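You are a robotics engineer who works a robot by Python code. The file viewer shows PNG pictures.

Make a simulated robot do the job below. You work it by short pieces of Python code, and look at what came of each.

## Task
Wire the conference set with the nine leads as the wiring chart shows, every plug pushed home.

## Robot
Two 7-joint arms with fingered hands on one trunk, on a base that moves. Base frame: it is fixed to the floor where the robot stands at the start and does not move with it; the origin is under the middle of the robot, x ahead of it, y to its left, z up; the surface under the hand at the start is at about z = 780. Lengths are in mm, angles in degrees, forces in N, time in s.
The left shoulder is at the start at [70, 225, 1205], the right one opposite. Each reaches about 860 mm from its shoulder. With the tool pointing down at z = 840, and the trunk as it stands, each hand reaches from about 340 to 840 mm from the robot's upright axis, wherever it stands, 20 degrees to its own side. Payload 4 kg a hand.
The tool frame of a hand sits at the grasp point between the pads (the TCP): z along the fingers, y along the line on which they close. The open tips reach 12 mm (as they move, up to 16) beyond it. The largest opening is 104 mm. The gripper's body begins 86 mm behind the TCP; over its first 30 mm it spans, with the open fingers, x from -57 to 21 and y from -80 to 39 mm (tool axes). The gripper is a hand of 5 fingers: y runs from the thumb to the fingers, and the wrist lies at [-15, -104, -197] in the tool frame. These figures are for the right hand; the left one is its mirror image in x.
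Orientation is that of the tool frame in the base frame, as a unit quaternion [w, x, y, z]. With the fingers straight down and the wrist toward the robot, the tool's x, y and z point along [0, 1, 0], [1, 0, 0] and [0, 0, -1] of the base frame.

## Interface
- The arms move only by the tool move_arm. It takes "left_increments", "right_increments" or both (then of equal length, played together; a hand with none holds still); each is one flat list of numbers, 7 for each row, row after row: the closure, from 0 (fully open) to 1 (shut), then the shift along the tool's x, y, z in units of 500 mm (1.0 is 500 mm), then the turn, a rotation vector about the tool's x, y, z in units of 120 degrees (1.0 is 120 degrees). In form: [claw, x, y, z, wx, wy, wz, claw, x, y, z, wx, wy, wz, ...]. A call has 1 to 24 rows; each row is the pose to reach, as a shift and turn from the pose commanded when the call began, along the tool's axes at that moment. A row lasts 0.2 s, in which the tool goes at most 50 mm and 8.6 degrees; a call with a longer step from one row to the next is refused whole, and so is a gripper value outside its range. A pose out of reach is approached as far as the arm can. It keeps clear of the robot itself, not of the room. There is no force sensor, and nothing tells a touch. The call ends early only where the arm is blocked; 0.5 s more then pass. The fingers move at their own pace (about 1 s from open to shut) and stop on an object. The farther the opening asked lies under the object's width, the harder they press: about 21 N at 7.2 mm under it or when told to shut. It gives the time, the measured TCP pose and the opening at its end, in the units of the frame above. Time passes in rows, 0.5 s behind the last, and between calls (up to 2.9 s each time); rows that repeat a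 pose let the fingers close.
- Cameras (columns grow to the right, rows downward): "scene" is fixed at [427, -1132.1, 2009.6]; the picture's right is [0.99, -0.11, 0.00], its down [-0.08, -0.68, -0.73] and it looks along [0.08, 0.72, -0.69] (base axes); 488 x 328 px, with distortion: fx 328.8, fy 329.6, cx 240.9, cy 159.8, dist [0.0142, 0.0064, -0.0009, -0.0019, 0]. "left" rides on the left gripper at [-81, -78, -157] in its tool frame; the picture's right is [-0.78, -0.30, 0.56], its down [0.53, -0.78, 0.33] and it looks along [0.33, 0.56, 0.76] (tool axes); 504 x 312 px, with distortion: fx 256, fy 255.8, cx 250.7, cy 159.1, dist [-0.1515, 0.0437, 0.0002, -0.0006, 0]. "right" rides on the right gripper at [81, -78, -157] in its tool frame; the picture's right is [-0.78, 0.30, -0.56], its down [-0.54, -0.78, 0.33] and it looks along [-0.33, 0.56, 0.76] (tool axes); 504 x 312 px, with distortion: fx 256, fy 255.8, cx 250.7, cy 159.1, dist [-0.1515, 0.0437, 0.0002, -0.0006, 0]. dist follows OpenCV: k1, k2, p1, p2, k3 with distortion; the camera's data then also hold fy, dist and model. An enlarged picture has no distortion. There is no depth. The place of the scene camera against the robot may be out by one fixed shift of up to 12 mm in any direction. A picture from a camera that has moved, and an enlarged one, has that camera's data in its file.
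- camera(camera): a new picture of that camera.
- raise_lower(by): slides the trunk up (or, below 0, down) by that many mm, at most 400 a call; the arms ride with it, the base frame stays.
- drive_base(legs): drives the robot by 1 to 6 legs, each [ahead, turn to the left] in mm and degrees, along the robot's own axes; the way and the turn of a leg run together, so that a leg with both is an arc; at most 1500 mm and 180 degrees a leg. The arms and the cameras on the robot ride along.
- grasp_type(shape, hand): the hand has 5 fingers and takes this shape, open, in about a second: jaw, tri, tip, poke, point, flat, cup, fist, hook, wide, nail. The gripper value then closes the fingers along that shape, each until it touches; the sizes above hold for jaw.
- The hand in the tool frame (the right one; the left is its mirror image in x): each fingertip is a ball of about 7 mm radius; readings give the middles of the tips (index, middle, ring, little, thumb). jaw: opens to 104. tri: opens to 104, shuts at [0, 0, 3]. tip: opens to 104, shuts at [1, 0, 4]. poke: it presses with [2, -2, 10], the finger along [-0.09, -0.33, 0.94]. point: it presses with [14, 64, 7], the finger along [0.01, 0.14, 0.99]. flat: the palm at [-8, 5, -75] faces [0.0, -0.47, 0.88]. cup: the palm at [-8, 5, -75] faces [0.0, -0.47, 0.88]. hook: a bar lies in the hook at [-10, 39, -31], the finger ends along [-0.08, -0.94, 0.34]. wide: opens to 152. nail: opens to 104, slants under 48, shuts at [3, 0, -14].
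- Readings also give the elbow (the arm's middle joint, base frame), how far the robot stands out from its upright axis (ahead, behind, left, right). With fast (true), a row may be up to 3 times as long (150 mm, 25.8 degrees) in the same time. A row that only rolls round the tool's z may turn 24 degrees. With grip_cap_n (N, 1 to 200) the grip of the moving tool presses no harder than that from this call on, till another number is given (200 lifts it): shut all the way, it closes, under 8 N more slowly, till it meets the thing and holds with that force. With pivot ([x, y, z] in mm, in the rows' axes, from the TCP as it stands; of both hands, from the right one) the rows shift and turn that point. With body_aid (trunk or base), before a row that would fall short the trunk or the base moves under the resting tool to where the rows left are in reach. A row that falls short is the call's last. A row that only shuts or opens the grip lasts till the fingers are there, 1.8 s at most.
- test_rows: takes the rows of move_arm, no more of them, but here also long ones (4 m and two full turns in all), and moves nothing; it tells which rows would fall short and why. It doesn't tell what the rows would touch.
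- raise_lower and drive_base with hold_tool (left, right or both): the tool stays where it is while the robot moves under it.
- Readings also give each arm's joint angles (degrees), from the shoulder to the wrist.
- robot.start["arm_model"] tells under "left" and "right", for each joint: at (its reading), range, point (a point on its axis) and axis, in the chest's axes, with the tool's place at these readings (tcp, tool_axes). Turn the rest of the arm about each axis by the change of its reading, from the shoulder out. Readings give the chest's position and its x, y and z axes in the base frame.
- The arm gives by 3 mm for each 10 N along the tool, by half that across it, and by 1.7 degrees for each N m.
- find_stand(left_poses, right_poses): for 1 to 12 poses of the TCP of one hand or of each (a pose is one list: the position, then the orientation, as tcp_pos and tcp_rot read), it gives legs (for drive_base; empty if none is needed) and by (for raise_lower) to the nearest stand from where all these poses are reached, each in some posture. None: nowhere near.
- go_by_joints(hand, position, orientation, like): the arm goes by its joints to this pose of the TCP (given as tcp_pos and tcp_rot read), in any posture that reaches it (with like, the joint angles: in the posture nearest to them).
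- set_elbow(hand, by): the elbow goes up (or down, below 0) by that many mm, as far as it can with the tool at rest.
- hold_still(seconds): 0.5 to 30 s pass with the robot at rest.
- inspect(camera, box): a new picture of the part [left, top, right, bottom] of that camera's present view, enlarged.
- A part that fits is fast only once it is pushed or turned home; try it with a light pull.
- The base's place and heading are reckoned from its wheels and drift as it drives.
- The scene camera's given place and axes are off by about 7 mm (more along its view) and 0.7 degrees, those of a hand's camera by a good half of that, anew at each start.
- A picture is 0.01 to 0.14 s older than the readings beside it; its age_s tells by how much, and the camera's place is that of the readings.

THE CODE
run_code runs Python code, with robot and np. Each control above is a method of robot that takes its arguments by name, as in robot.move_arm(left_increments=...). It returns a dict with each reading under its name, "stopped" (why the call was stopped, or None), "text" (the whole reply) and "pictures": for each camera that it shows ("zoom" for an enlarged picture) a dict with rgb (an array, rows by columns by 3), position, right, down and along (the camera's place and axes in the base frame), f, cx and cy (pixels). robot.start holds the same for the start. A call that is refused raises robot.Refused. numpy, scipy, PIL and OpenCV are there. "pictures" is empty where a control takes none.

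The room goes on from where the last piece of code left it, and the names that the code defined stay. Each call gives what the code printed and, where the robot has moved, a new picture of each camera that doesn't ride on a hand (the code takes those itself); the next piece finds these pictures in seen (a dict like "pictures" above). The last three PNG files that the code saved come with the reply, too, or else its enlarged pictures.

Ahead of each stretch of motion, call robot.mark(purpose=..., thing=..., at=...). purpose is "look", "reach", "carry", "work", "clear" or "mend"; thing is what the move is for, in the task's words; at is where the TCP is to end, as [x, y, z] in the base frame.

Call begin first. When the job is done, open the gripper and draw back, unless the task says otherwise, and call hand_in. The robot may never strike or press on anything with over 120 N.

Request:
begin()

```text
The code runs in /workdir/runs/start0.
clock: 0.0
left_tcp_pos: [546.2, 280.2, 1173.5]
left_tcp_rot: [0.0, 0.707, 0.707, 0.0]
left_gripper_width: 103.5
left_shape: jaw
left_fingertips: [[-6.3, 58.1, 2.1], [11.7, 58.8, 4.1], [28.0, 59.7, 0.7], [42.8, 56.4, -18.9], [-0.3, -59.1, 2.5]]
left_joint angles: [74.5, 49.5, -36.5, 107.2, 61.8, -106.1, 38.2]
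left_elbow: [291.5, 467.3, 1163.7]
right_tcp_pos: [544.3, -253.6, 1133.5]
right_tcp_rot: [0.0, 0.707, 0.707, 0.0]
right_gripper_width: 103.6
right_shape: jaw
right_fingertips: [[6.0, 58.2, 3.3], [-11.2, 59.1, 4.1], [-27.4, 58.4, -0.2], [-43.0, 56.8, -18.8], [0.0, -58.0, 2.2]]
right_joint angles: [71.8, 49.7, -41.7, 111.6, -120.1, 101.8, -135.9]
right_elbow: [284.9, -466.9, 1148.9]
trunk travel left (down, up): [-700.0, 240.0]
robot x, y, heading: [-2.5, -0.4, 0.1]
stands out: [621.0, 270.0, 549.0, 549.0]
chest position: [0.5, 0.1, 1204.0]
chest axes: [[1.0, 0.0, -0.0002], [0.0, 1.0, 0.0], [0.0002, 0.0, 1.0]]
at 0 s; pictures: scene
```

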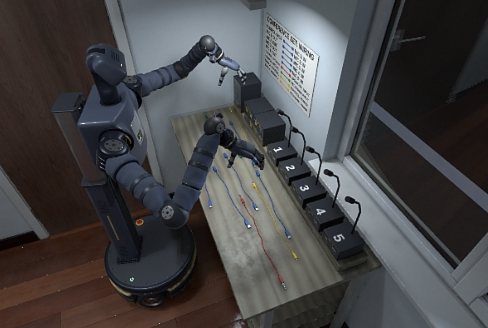

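```python
from PIL import Image
import cv2, json
def save(p,name,scale=1):
    im=Image.fromarray(np.asarray(p['rgb']).astype(np.uint8))
    if scale!=1: im=im.resize((int(im.width*scale),int(im.height*scale)),Image.LANCZOS)
    im.save(name)
print(robot.start.keys())
r=robot.inspect(camera='scene',box=[255,10,330,120]); save(r['pictures']['zoom'],'a.png'); print(r['text']); print(r['pictures']['zoom']['rgb'].shape)
L=robot.camera(camera='left'); save(L['pictures']['left'],'l.png',2)
R=robot.camera(camera='right'); save(R['pictures']['right'],'r.png',2)
print(L['text']); print({k:v for k,v in L['pictures']['left'].items() if k!='rgb'})
print(robot.start['arm_model'])
```

```text
dict_keys(['stopped', 'text', 'clock', 'left_tcp_pos', 'left_tcp_rot', 'left_gripper_width', 'left_shape', 'left_fingertips', 'left_joint angles', 'left_elbow', 'right_tcp_pos', 'right_tcp_rot', 'right_gripper_width', 'right_shape', 'right_fingertips', 'right_joint angles', 'right_elbow', 'trunk travel left (down, up)', 'robot x, y, heading', 'stands out', 'chest position', 'chest axes', 'pictures', 'arm_model'])
3.00 times; it has an f, cx and cy of its own
(327, 488, 3)
taken
{'position': array([ 466.6,  199. , 1330.1]), 'right': array([-0.296 , -0.7761, -0.5569]), 'down': array([-0.7772,  0.5346, -0.3319]), 'along': array([ 0.5553,  0.3346, -0.7615]), 'f': 256.0, 'cx': 250.7, 'cy': 159.1, 'fy': 255.8, 'dist': array([-0.1515,  0.0437,  0.0002, -0.0006,  0.    ]), 'model': 'radial', 'age_s': 0.02}
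{'left': {'at': [74.47, 49.45, -36.52, 107.23, 61.79, -106.08, 38.23], 'range': [[-66.0, 170.0], [-23.0, 147.0], [-147.0, 147.0], [2.0, 144.0], [-164.0, 164.0], [-115.0, 115.0], [-172.0, 172.0]], 'point': [[69.8, 155.0, 0.1], [69.8, 225.0, 0.1], [131.8, 300.2, -17.1], [289.5, 468.0, -44.2], [348.6, 421.3, 23.3], [440.5, 295.9, 165.7], [473.6, 295.9, 121.8]], 'axis': [[0.0, -1.0, 0.0], [0.2675, 0.0, 0.9636], [-0.6264, -0.7599, 0.1739], [0.4292, -0.5224, -0.7368], [-0.436, 0.5946, -0.6756], [-0.4941, -0.7856, -0.3725], [-0.602, 0.0, 0.7985]], 'slides': [False, False, False, False, False, False, False], 'tcp': [545.0, 280.9, -31.5], 'tool_axes': [[0.0, 1.0, -0.0001], [1.0, 0.0, 0.0002], [0.0002, -0.0001, -1.0]]}, 'right': {'at': [71.81, 49.67, -41.74, 111.65, -120.05, 101.8, -135.87], 'range': [[-66.0, 170.0], [-23.0, 147.0], [-147.0, 147.0], [2.0, 144.0], [-164.0, 164.0], [-115.0, 115.0], [-172.0, 172.0]], 'point': [[69.8, -155.0, 0.1], [69.8, -225.0, 0.1], [130.6, -300.5, -19.9], [287.0, -468.0, -55.6], [347.1, -411.4, 2.9], [439.4, -267.7, 126.5], [472.5, -267.7, 82.6]], 'axis': [[0.0, -1.0, 0.0], [-0.312, 0.0, -0.9501], [0.6148, -0.7624, -0.2019], [-0.3327, -0.4829, 0.81], [0.4378, 0.6817, 0.5862], [-0.5563, 0.7176, -0.419], [0.6018, 0.0002, -0.7986]], 'slides': [False, False, False, False, False, False, False], 'tcp': [543.8, -252.6, -70.8], 'tool_axes': [[-0.0004, 1.0, 0.0], [1.0, 0.0004, 0.0], [0.0, 0.0, -1.0]]}}
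at 0 s; pictures: a.png, l.png, r.png
```

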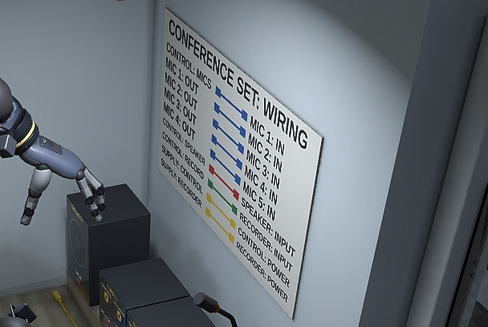

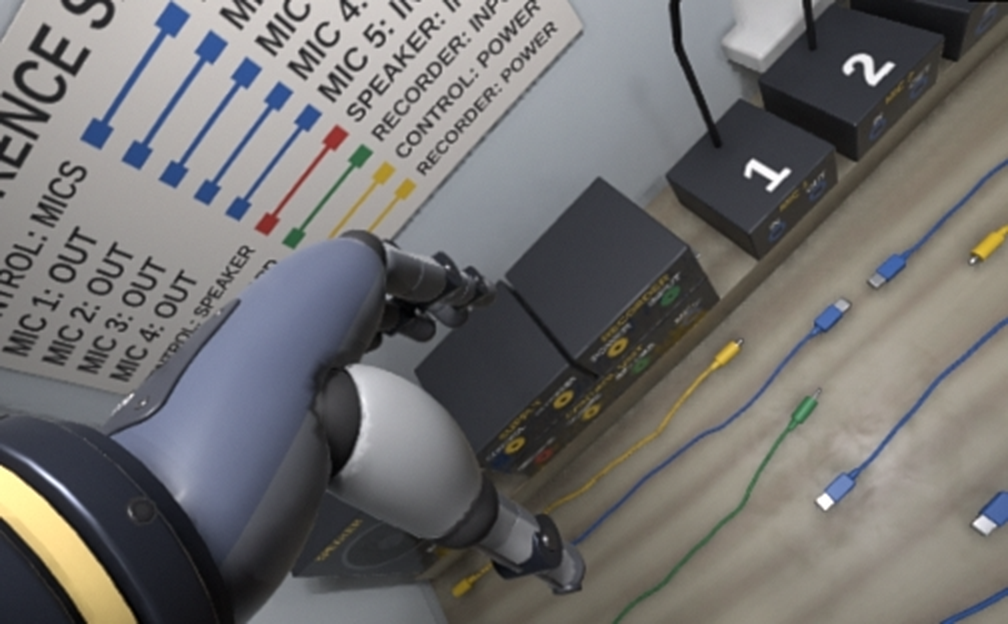

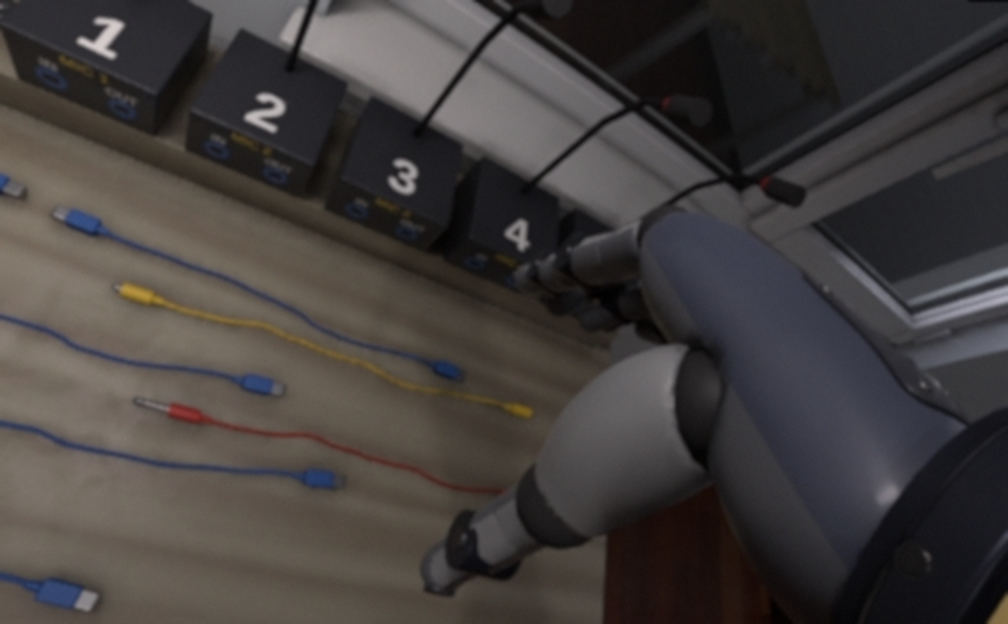

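```python
r=robot.inspect(camera='scene',box=[252,20,333,74]); save(r['pictures']['zoom'],'a.png',2); print(r['text'])
r=robot.inspect(camera='scene',box=[252,55,333,109]); save(r['pictures']['zoom'],'b.png',2)
r=robot.inspect(camera='scene',box=[160,100,400,320]); save(r['pictures']['zoom'],'c.png',2.5);print({k:v for k,v in r['pictures']['zoom'].items() if k!='rgb'})
```

```text
6.03 times; it has an f, cx and cy of its own
{'position': array([  427. , -1132.1,  2009.6]), 'right': array([ 0.9938, -0.1107,  0.    ]), 'down': array([-0.0762, -0.6839, -0.7255]), 'along': array([ 0.0804,  0.7211, -0.6882]), 'f': 491.5, 'cx': 185.4, 'cy': 89.1, 'age_s': 0.044}
at 0 s; pictures: a.png, b.png, c.png
```

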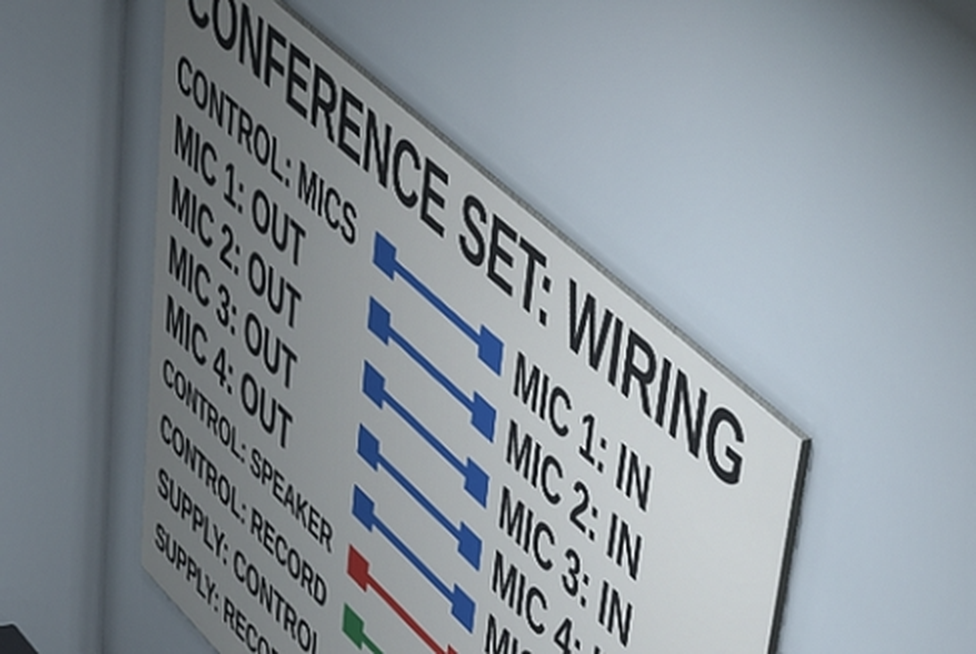

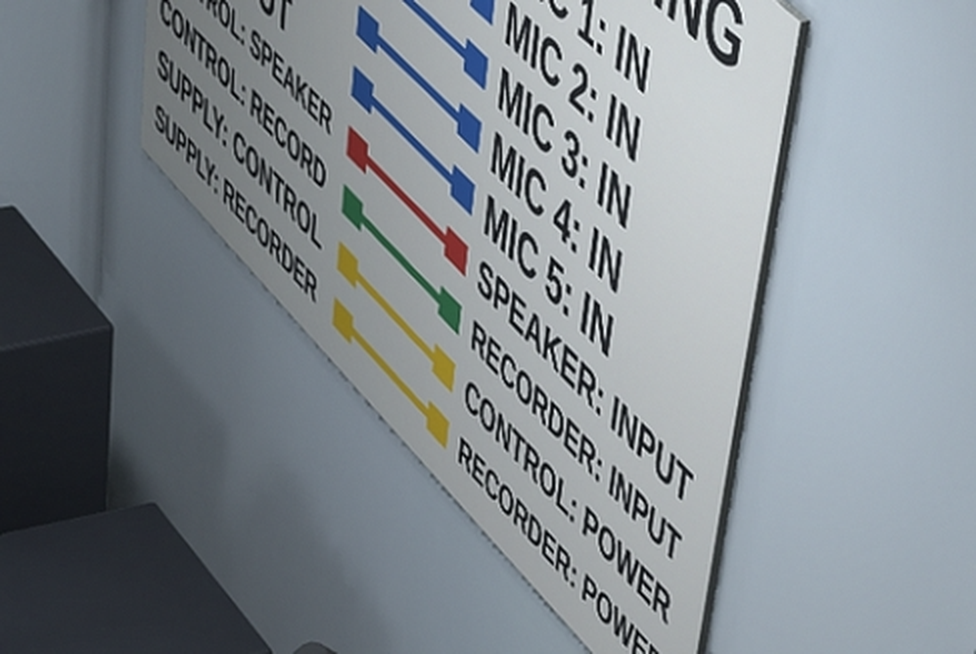

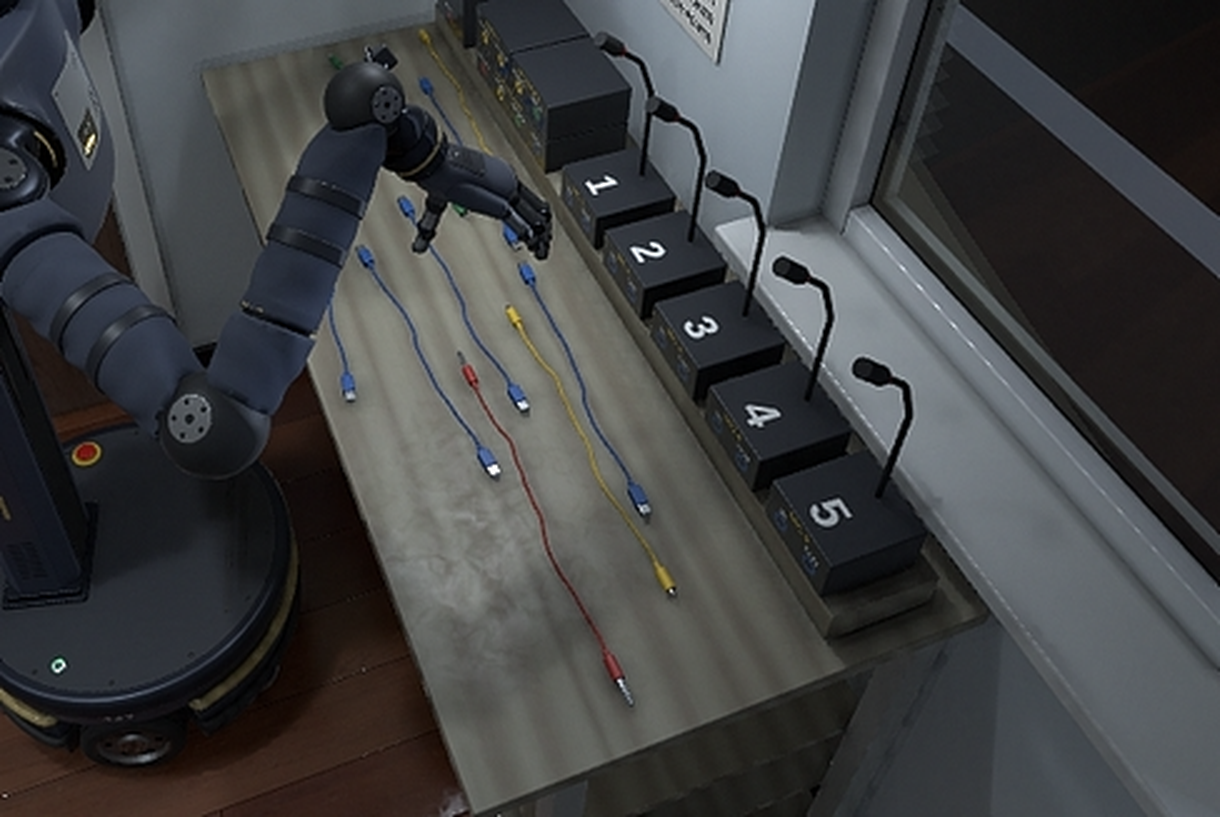

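```python
from scipy.spatial.transform import Rotation as Rot
SZ={'scene':(488,328),'left':(504,312),'right':(504,312)}
def zoom(cam,box):
    return robot.inspect(camera=cam,box=[float(b) for b in box])['pictures']['zoom']
def proj(p,X):
    X=np.asarray(X,float); d=X-p['position']
    x=d@p['right']; y=d@p['down']; z=d@p['along']
    x=x/z; y=y/z
    if p.get('dist') is not None:
        k1,k2,p1,p2,k3=p['dist']; r2=x*x+y*y; k=1+k1*r2+k2*r2*r2+k3*r2**3
        x,y=x*k+2*p1*x*y+p2*(r2+2*x*x), y*k+p1*(r2+2*y*y)+2*p2*x*y
    return np.stack([p['f']*x+p['cx'],p.get('fy',p['f'])*y+p['cy']],-1)
def ray(p,uv):
    u,v=uv
    if p.get('dist') is not None:
        K=np.array([[p['f'],0,p['cx']],[0,p.get('fy',p['f']),p['cy']],[0,0,1]])
        x,y=cv2.undistortPointsIter(np.array([[[u,v]]],float),K,np.asarray(p['dist'],float),None,None,(3,50,1e-9))[0,0]
    else:
        x=(u-p['cx'])/p['f']; y=(v-p['cy'])/p.get('fy',p['f'])
    d=x*p['right']+y*p['down']+p['along']; return d/np.linalg.norm(d)
def hit(p,uv,val,ax=2):
    d=ray(p,uv); t=(val-p['position'][ax])/d[ax]; return p['position']+t*d
def tiles(cam,box,k=4):
    W,H=SZ[cam]; w,h=W/k,H/k; out=[]
    nx=max(1,int(np.ceil((box[2]-box[0]-w)/(w*0.85)))+1); ny=max(1,int(np.ceil((box[3]-box[1]-h)/(h*0.85)))+1)
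    for x in np.linspace(box[0],max(box[0],box[2]-w),nx):
        for y in np.linspace(box[1],max(box[1],box[3]-h),ny):
            x=min(max(x,0),W-w); y=min(max(y,0),H-h)
            out.append(zoom(cam,[x,y,x+w,y+h]))
    return out
def ortho(pics,O,U,V,w,h,res):
    # O top-left point, U right dir, V down dir; w,h mm ; res px/mm
    O,U,V=[np.array(a,float) for a in (O,U,V)]
    a,b=np.meshgrid(np.arange(int(w*res))/res,np.arange(int(h*res))/res)
    X=O+a[...,None]*U+b[...,None]*V
    out=np.zeros(X.shape,np.float32); wt=np.zeros(X.shape[:2],np.float32)
    for p in pics:
        uv=proj(p,X).astype(np.float32); Hh,Ww=p['rgb'].shape[:2]
        m=np.minimum(np.minimum(uv[...,0],Ww-1-uv[...,0]),np.minimum(uv[...,1],Hh-1-uv[...,1]))
        m=np.clip(m,0,30)*(((X-p['position'])@p['along'])>0)
        if m.max()<=0: continue
        out+=cv2.remap(np.asarray(p['rgb'],np.float32),uv[...,0],uv[...,1],cv2.INTER_CUBIC)*m[...,None]; wt+=m
    return np.clip(out/np.maximum(wt,1e-6)[...,None],0,255).astype(np.uint8)
def gam(im,g=0.7):
    return (255*(im/255.)**g).astype(np.uint8)
def topmap(pics,x0,x1,y0,y1,z,res,step=50,g=0.75):
    im=np.ascontiguousarray(gam(ortho(pics,[x1,y1,z],[0,-1,0],[-1,0,0],y1-y0,x1-x0,res),g))
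    for x in np.arange(np.ceil(x0/step)*step,x1,step):
        v=int((x1-x)*res); cv2.line(im,(0,v),(8,v),(255,255,0),1); cv2.putText(im,'%d'%x,(10,v+4),0,0.4,(255,255,0),1)
        for y in np.arange(np.ceil(y0/step)*step,y1,step): cv2.drawMarker(im,(int((y1-y)*res),v),(255,255,255),0,4,1)
    for y in np.arange(np.ceil(y0/step)*step,y1,step):
        u=int((y1-y)*res); cv2.line(im,(u,0),(u,8),(255,255,0),1); cv2.putText(im,'%d'%y,(u-12,20),0,0.4,(255,255,0),1)
    return im
def sv(im,name): Image.fromarray(im).save(name)
S0=tiles('scene',[160,60,400,328],4)
L0=tiles('left',[0,0,504,312],3)
R0=tiles('right',[0,0,504,312],3)
sv(topmap(S0,250,850,-700,700,785,1.1),'a.png')
sv(topmap(L0,250,850,-300,700,785,1.4),'b.png')
sv(topmap(R0,250,850,-700,300,785,1.4),'c.png')
```

```text
at 0 s; pictures: a.png, b.png, c.png
```

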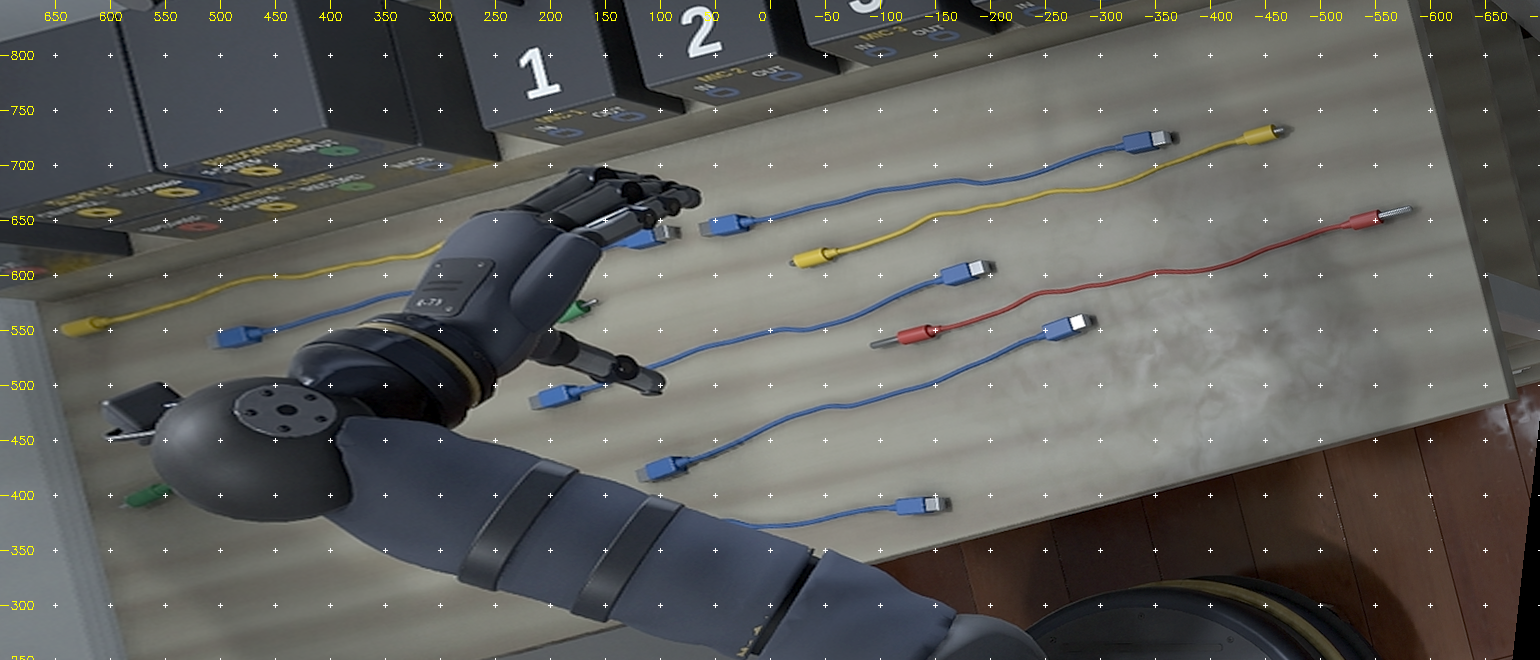

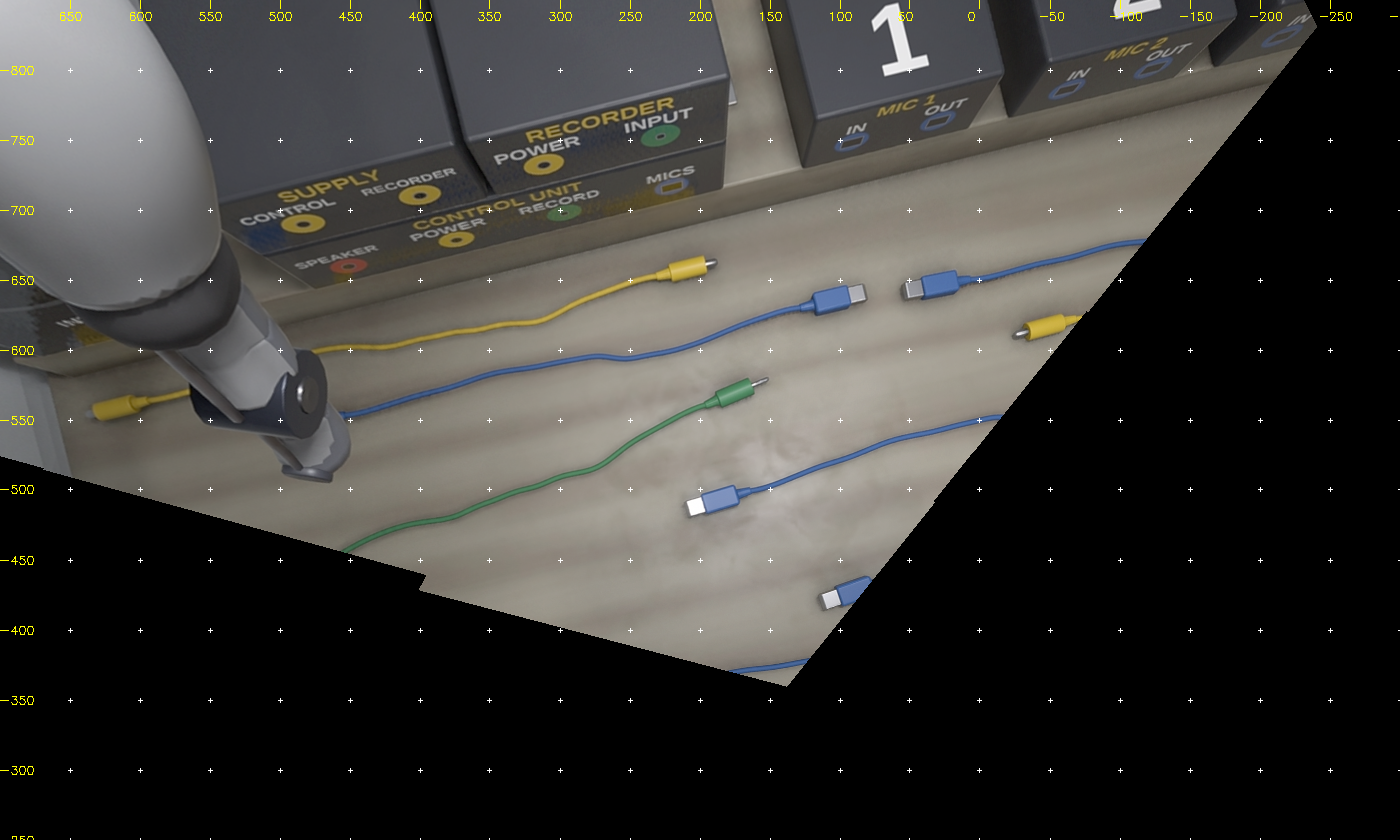

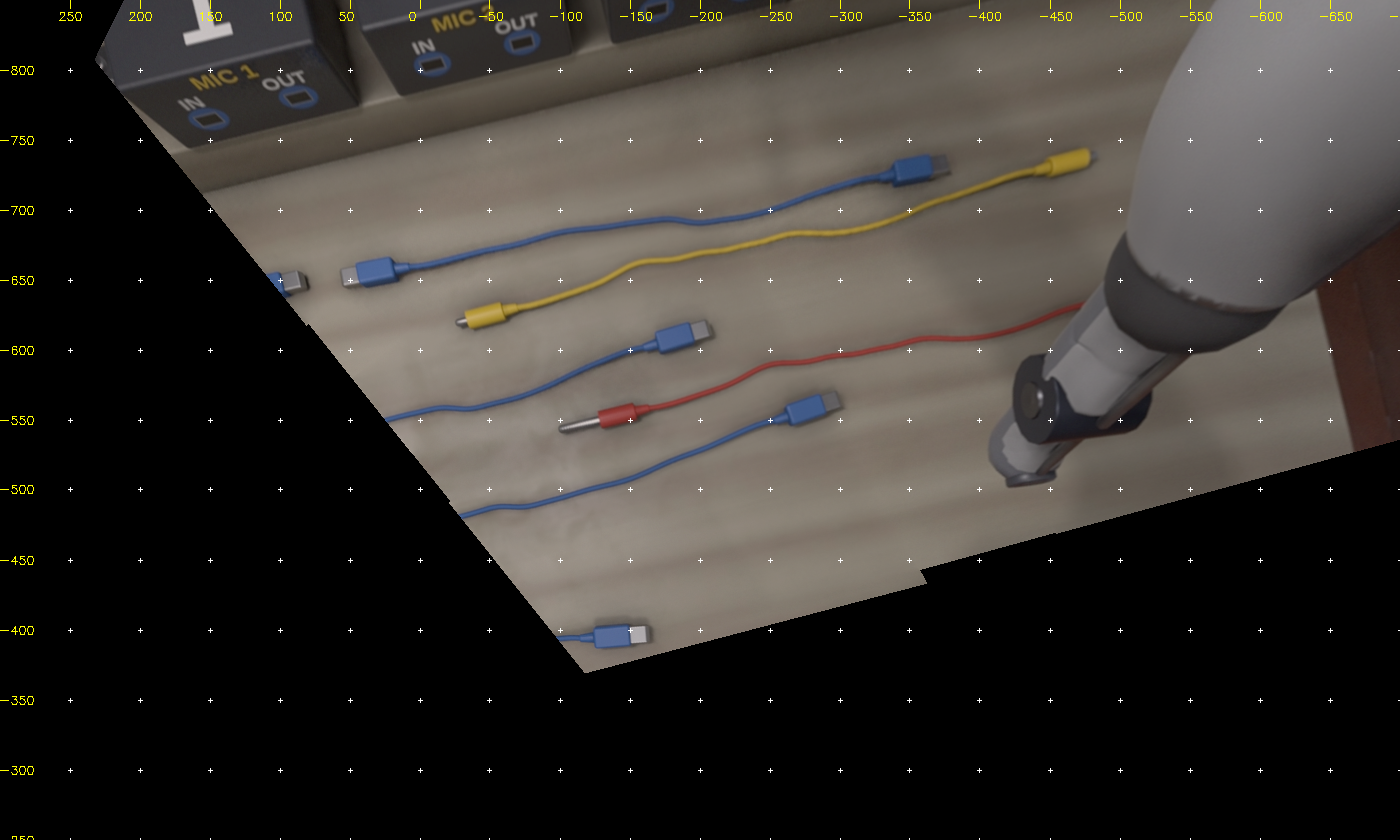

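```python
def zc(cam,X,k=6):
    p=CUR[cam]; u,v=proj(p,X); W,H=SZ[cam]; w,h=W/k,H/k
    x=min(max(u-w/2,0),W-w); y=min(max(v-h/2,0),H-h)
    return zoom(cam,[x,y,x+w,y+h])
CUR={}
def snap(cam):
    CUR[cam]=robot.camera(camera=cam)['pictures'][cam]; return CUR[cam]
for c in SZ: snap(c)
def mont(ims,nc=2,g=0.75,sc=1.5):
    ims=[np.asarray(i['rgb'] if isinstance(i,dict) else i) for i in ims]
    h=max(i.shape[0] for i in ims); w=max(i.shape[1] for i in ims); nr=(len(ims)+nc-1)//nc
    o=np.zeros((nr*h,nc*w,3),np.uint8)
    for k,i in enumerate(ims): o[k//nc*h:k//nc*h+i.shape[0],k%nc*w:k%nc*w+i.shape[1]]=i
    return cv2.resize(gam(o,g),None,fx=sc,fy=sc,interpolation=cv2.INTER_CUBIC)
sv(mont([zc('left',[745,65,785]),zc('left',[720,250,785]),zc('left',[680,420,785]),zc('left',[640,70,785]),zc('left',[490,190,785]),zc('left',[620,190,785])]),'a.png')
sv(mont([zc('right',[775,120,785]),zc('right',[812,-40,785]),zc('right',[850,-200,785]),zc('right',[640,-10,785]),zc('right',[395,-140,785]),zc('right',[570,-150,785])]),'b.png')
sv(mont([zc('scene',[610,-180,785]),zc('scene',[720,-400,785]),zc('scene',[650,-550,785]),zc('scene',[860,-400,785]),zc('scene',[830,-200,785]),zc('scene',[640,550,785])]),'c.png')
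```

```text
at 0 s; pictures: a.png, b.png, c.png
```

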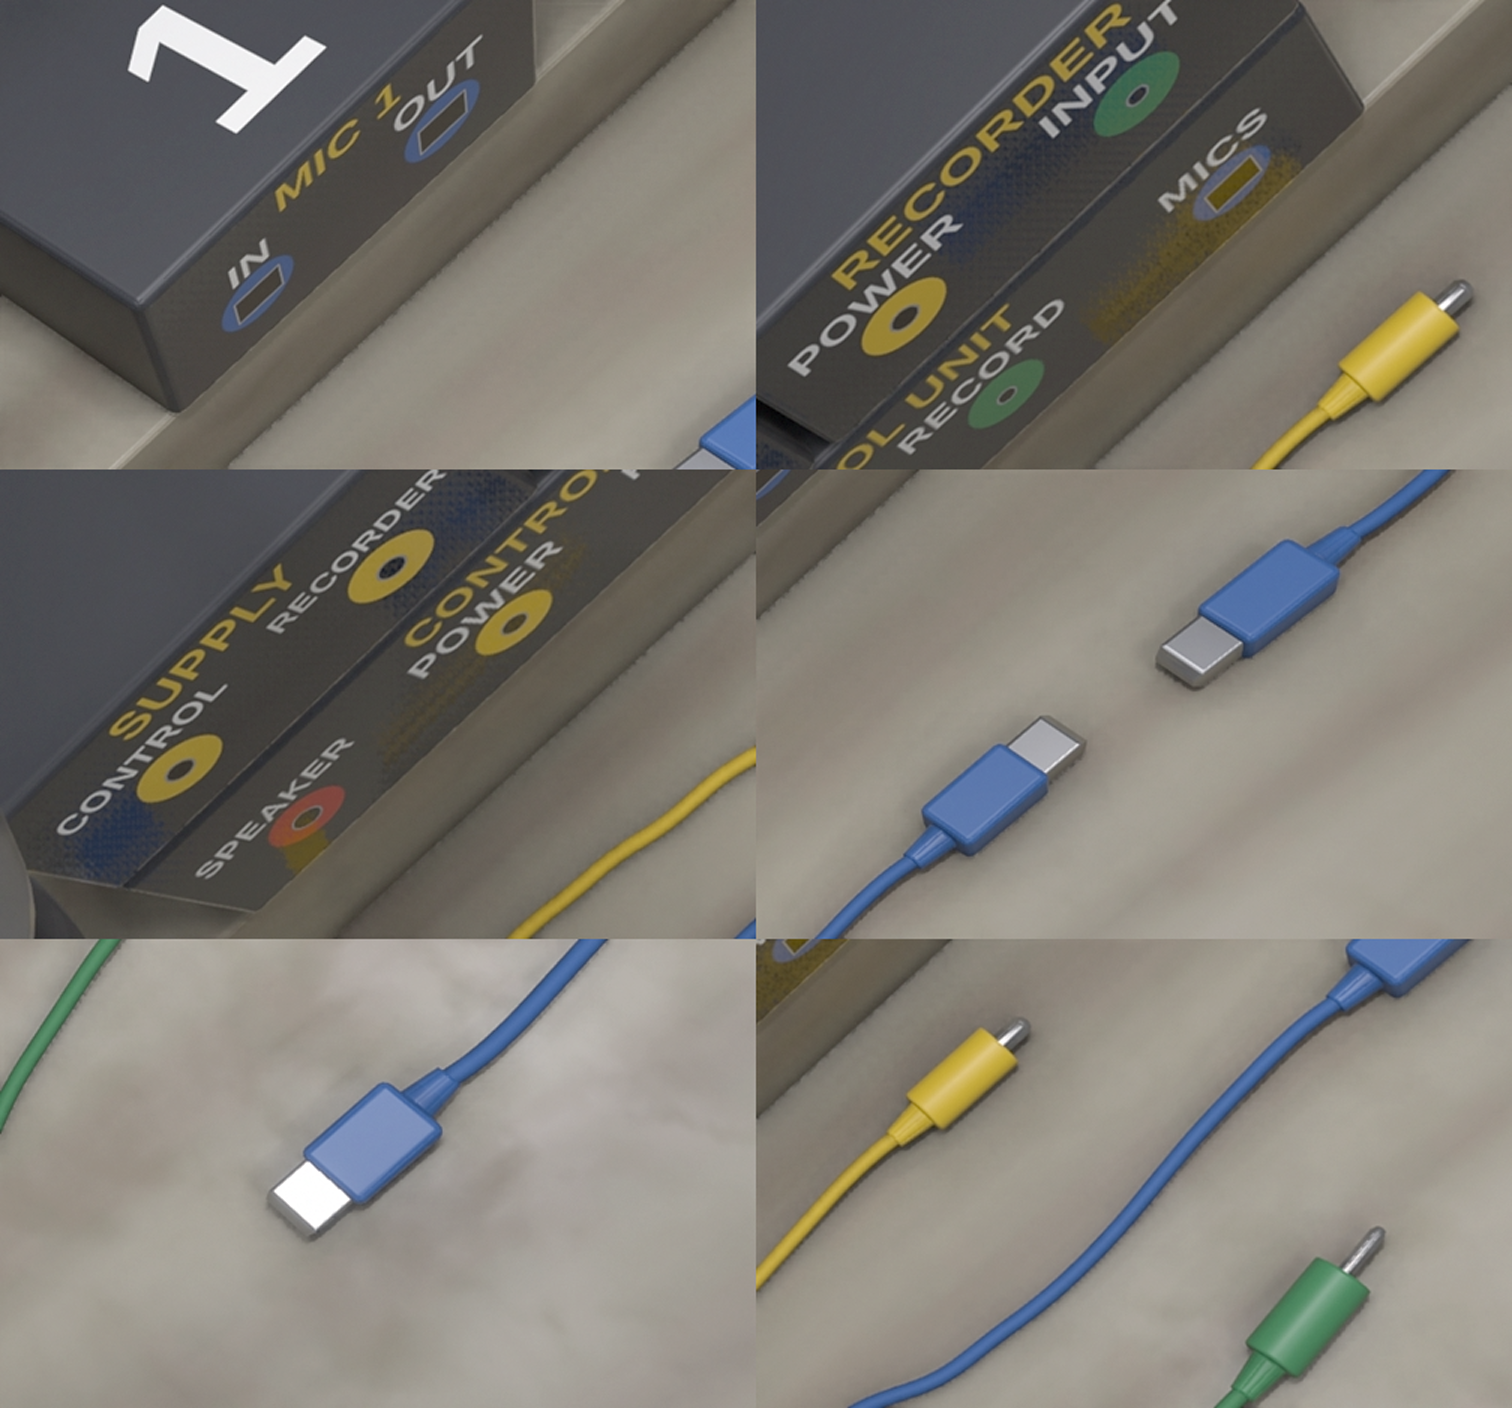

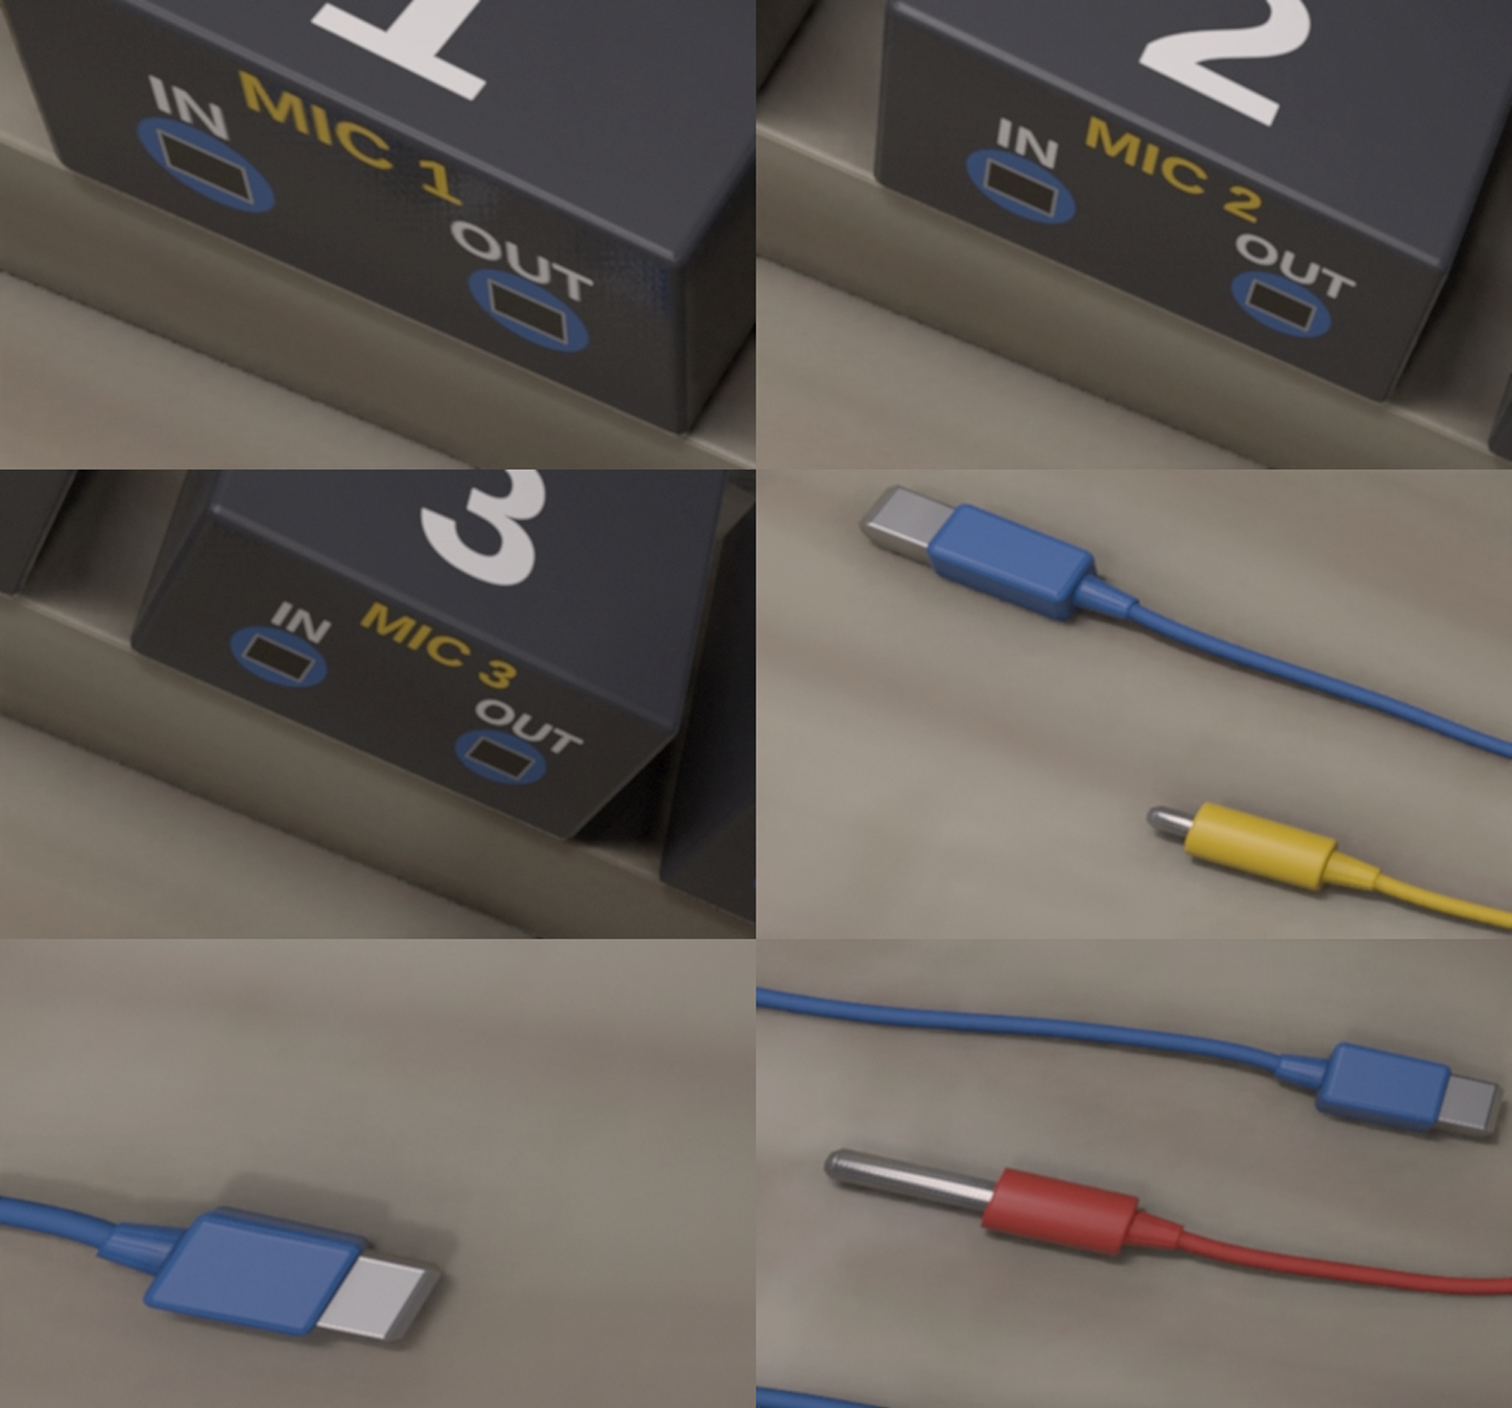

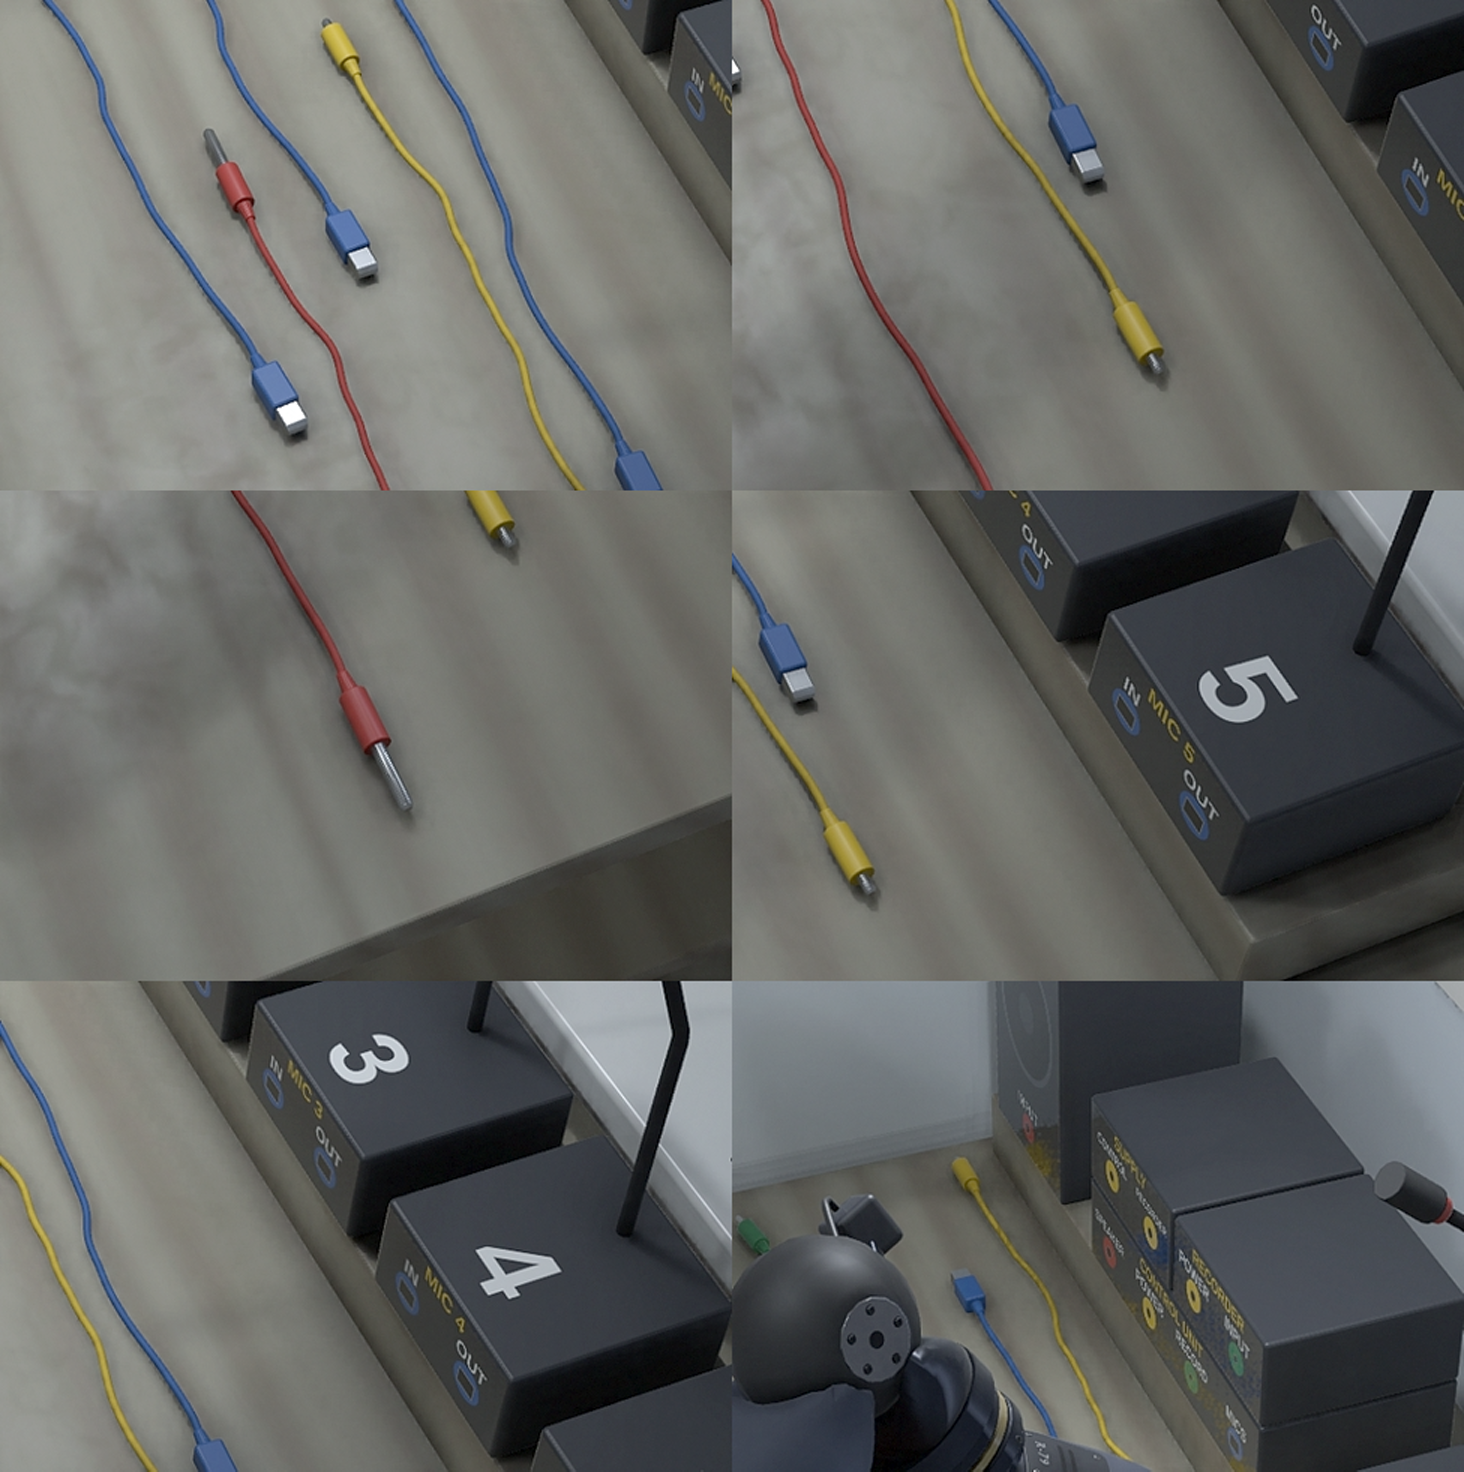

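```python
def tri(obs):
    A=np.zeros((3,3)); b=np.zeros(3)
    for p,uv in obs:
        d=ray(p,uv); M=np.eye(3)-np.outer(d,d); w=1/np.linalg.norm(p['position']-np.array([700,0,830]))**2*p['f']**2
        A+=w*M; b+=w*M@p['position']
    X=np.linalg.solve(A,b); return X,[np.round(proj(p,X)-uv,1) for p,uv in obs]
l1=zc('left',[745,65,785]); r1=zc('right',[775,120,785]); l2=zc('left',[720,250,785]); l3=zc('left',[680,420,785]); s6=zc('scene',[640,550,785]); s5=zc('scene',[830,-200,785]); r3=zc('right',[850,-200,785]); s4=zc('scene',[860,-400,785])
f=lambda u,v,c=0,r=0,w=756,h=469.5:((u-c*w+.5)/1.5-.5,(v-r*h+.5)/1.5-.5)
print(l1['rgb'].shape,s6['rgb'].shape)
print('M1in',tri([(l1,f(258,293)),(r1,f(205,165))]))
print('M1out',tri([(l1,f(442,120)),(r1,f(528,311))]))
print('M1 top left',tri([(l1,f(141,300)),(l1,f(141,300))][:1]+[(r1,f(205,165))])[0])
print('M1 bot right',tri([(l1,f(535,82)),(r1,f(681,433))]))
print('M1 bot left',tri([(l1,f(177,411)),(r1,f(64,166))]))
g=lambda u,v,c,r:f(u,v,c,r,732,490.5)
print('Rec in',tri([(l2,f(1136,95,1)),(s6,g(1237,1360,1,2))]))
print('Rec pw',tri([(l2,f(903,317,1)),(s6,g(1193,1296,1,2))]))
print('C mics',tri([(l2,f(1232,183,1)),(s6,g(1235,1443,1,2))]))
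print('C rec',tri([(l2,f(1005,395,1)),(s6,g(1191,1377,1,2))]))
print('C pw',tri([(l3,f(513,622,0,1)),(s6,g(1149,1313,1,2))]))
print('C sp',tri([(l3,f(307,817,0,1)),(s6,g(1109,1252,1,2))]))
print('S c',tri([(l3,f(179,768,0,1)),(s6,g(1112,1177,1,2))]))
print('S r',tri([(l3,f(391,567,0,1)),(s6,g(1151,1233,1,2))]))
print('M3in',tri([(r3,f(278,657,0,1)),(s5,g(274,1088,0,2))]))
print('M3out',tri([(r3,f(500,757,0,1)),(s5,g(325,1167,0,2))]))
sv(mont([zoom('scene',[100,60,262,169]),zoom('scene',[100,150,262,259]),zoom('scene',[90,220,252,328]),zoom('scene',[230,220,392,328])],g=0.55),'a.png')
```

```text
(313, 504, 3) (327, 488, 3)
M1in (array([717.51383154, 104.85359052, 855.78484234]), [array([ -7.1, -11.7]), array([-11.5,  11.1])])
M1out (array([731.59003867,  50.56499295, 854.66082377]), [array([ -7.2, -11.8]), array([-10.2,  10.6])])
M1 top left [739.77648636 122.53906167 830.31123556]
M1 bot right (array([740.209785  ,  23.45200363, 831.30077055]), [array([ -7.9, -12.7]), array([-10.4,  11. ])])
M1 bot left (array([712.67318982, 132.31569326, 832.48707549]), [array([ -6.4, -10.5]), array([-11.1,  10.1])])
Rec in (array([681.6462744 , 221.20000075, 920.87030217]), [array([-0.3, -0.2]), array([-0.4,  0.4])])
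Rec pw (array([665.04735138, 283.34380742, 923.01992248]), [array([0.1, 0.2]), array([ 0.4, -0.1])])
C mics (array([682.31042594, 217.38427972, 860.30708651]), [array([-0.3, -0.2]), array([-0.4,  0.3])])
C rec (array([665.83657546, 283.93923998, 860.02407748]), [array([0.1, 0.2]), array([ 0.4, -0.1])])
C pw (array([649.06690088, 349.50880942, 861.53804144]), [array([0.5, 0.5]), array([ 1.1, -0.5])])
C sp (array([631.79399788, 414.85203832, 862.89167499]), [array([0.6, 0.6]), array([ 1.3, -0.6])])
S c (array([632.59594897, 410.38370867, 924.83280035]), [array([0.8, 0.8]), array([ 1.5, -0.8])])
S r (array([648.36890147, 348.90836887, 923.72936325]), [array([0.2, 0.2]), array([ 0.5, -0.2])])
M3in (array([ 780.35683583, -169.17644877,  868.76380893]), [array([-0.3,  1.4]), array([ 2.2, -2.2])])
M3out (array([ 793.82461314, -222.63475131,  868.36667233]), [array([-0.3,  1.2]), array([ 2.2, -2.1])])
at 0 s; pictures: a.png
```

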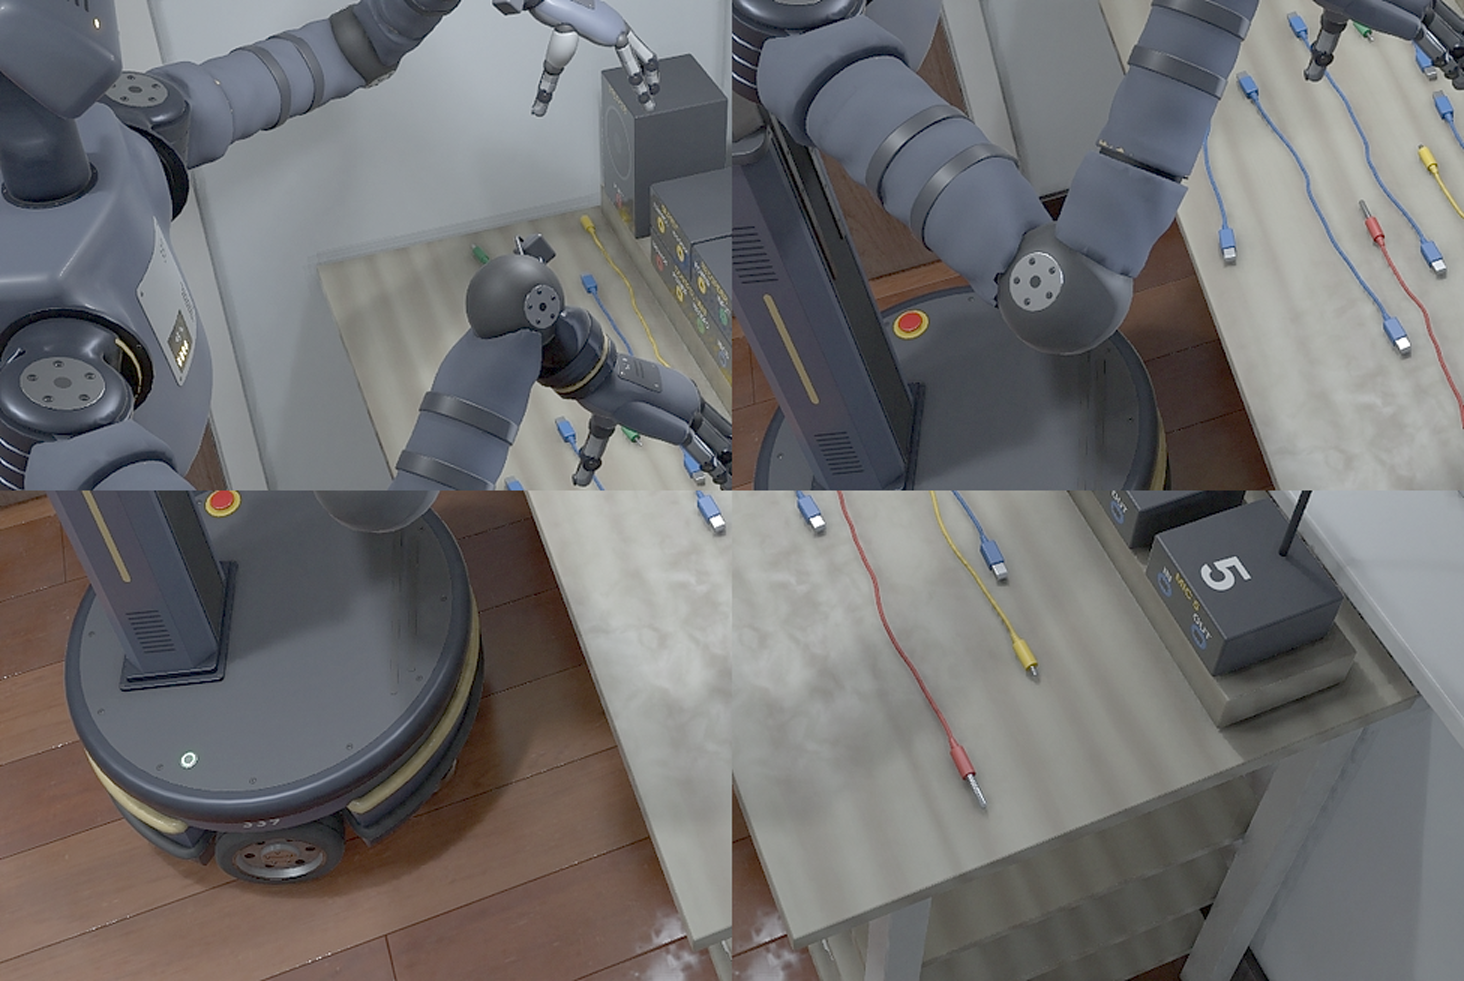

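```python
def q2R(q): return Rot.from_quat([q[1],q[2],q[3],q[0]]).as_matrix()
def R2q(R):
    x,y,z,w=Rot.from_matrix(R).as_quat(); return [w,x,y,z]
ST=dict(robot.start)
def tcp(h): return np.array(ST[h+'_tcp_pos'],float),q2R(ST[h+'_tcp_rot'])
pr,Rr=tcp('right'); pl,Rl=tcp('left')
sv(mont([zc('left',pl+Rl@[0,-59,-5]),zc('left',pl+Rl@[-6,58,-5]),zc('right',pr+Rr@[0,-59,-5]),zc('right',pr+Rr@[6,58,-5]),zc('scene',pr+Rr@[0,0,-40]),zc('scene',pl+Rl@[0,0,-40])],g=0.6),'a.png')
```

```text
at 0 s; pictures: a.png
```

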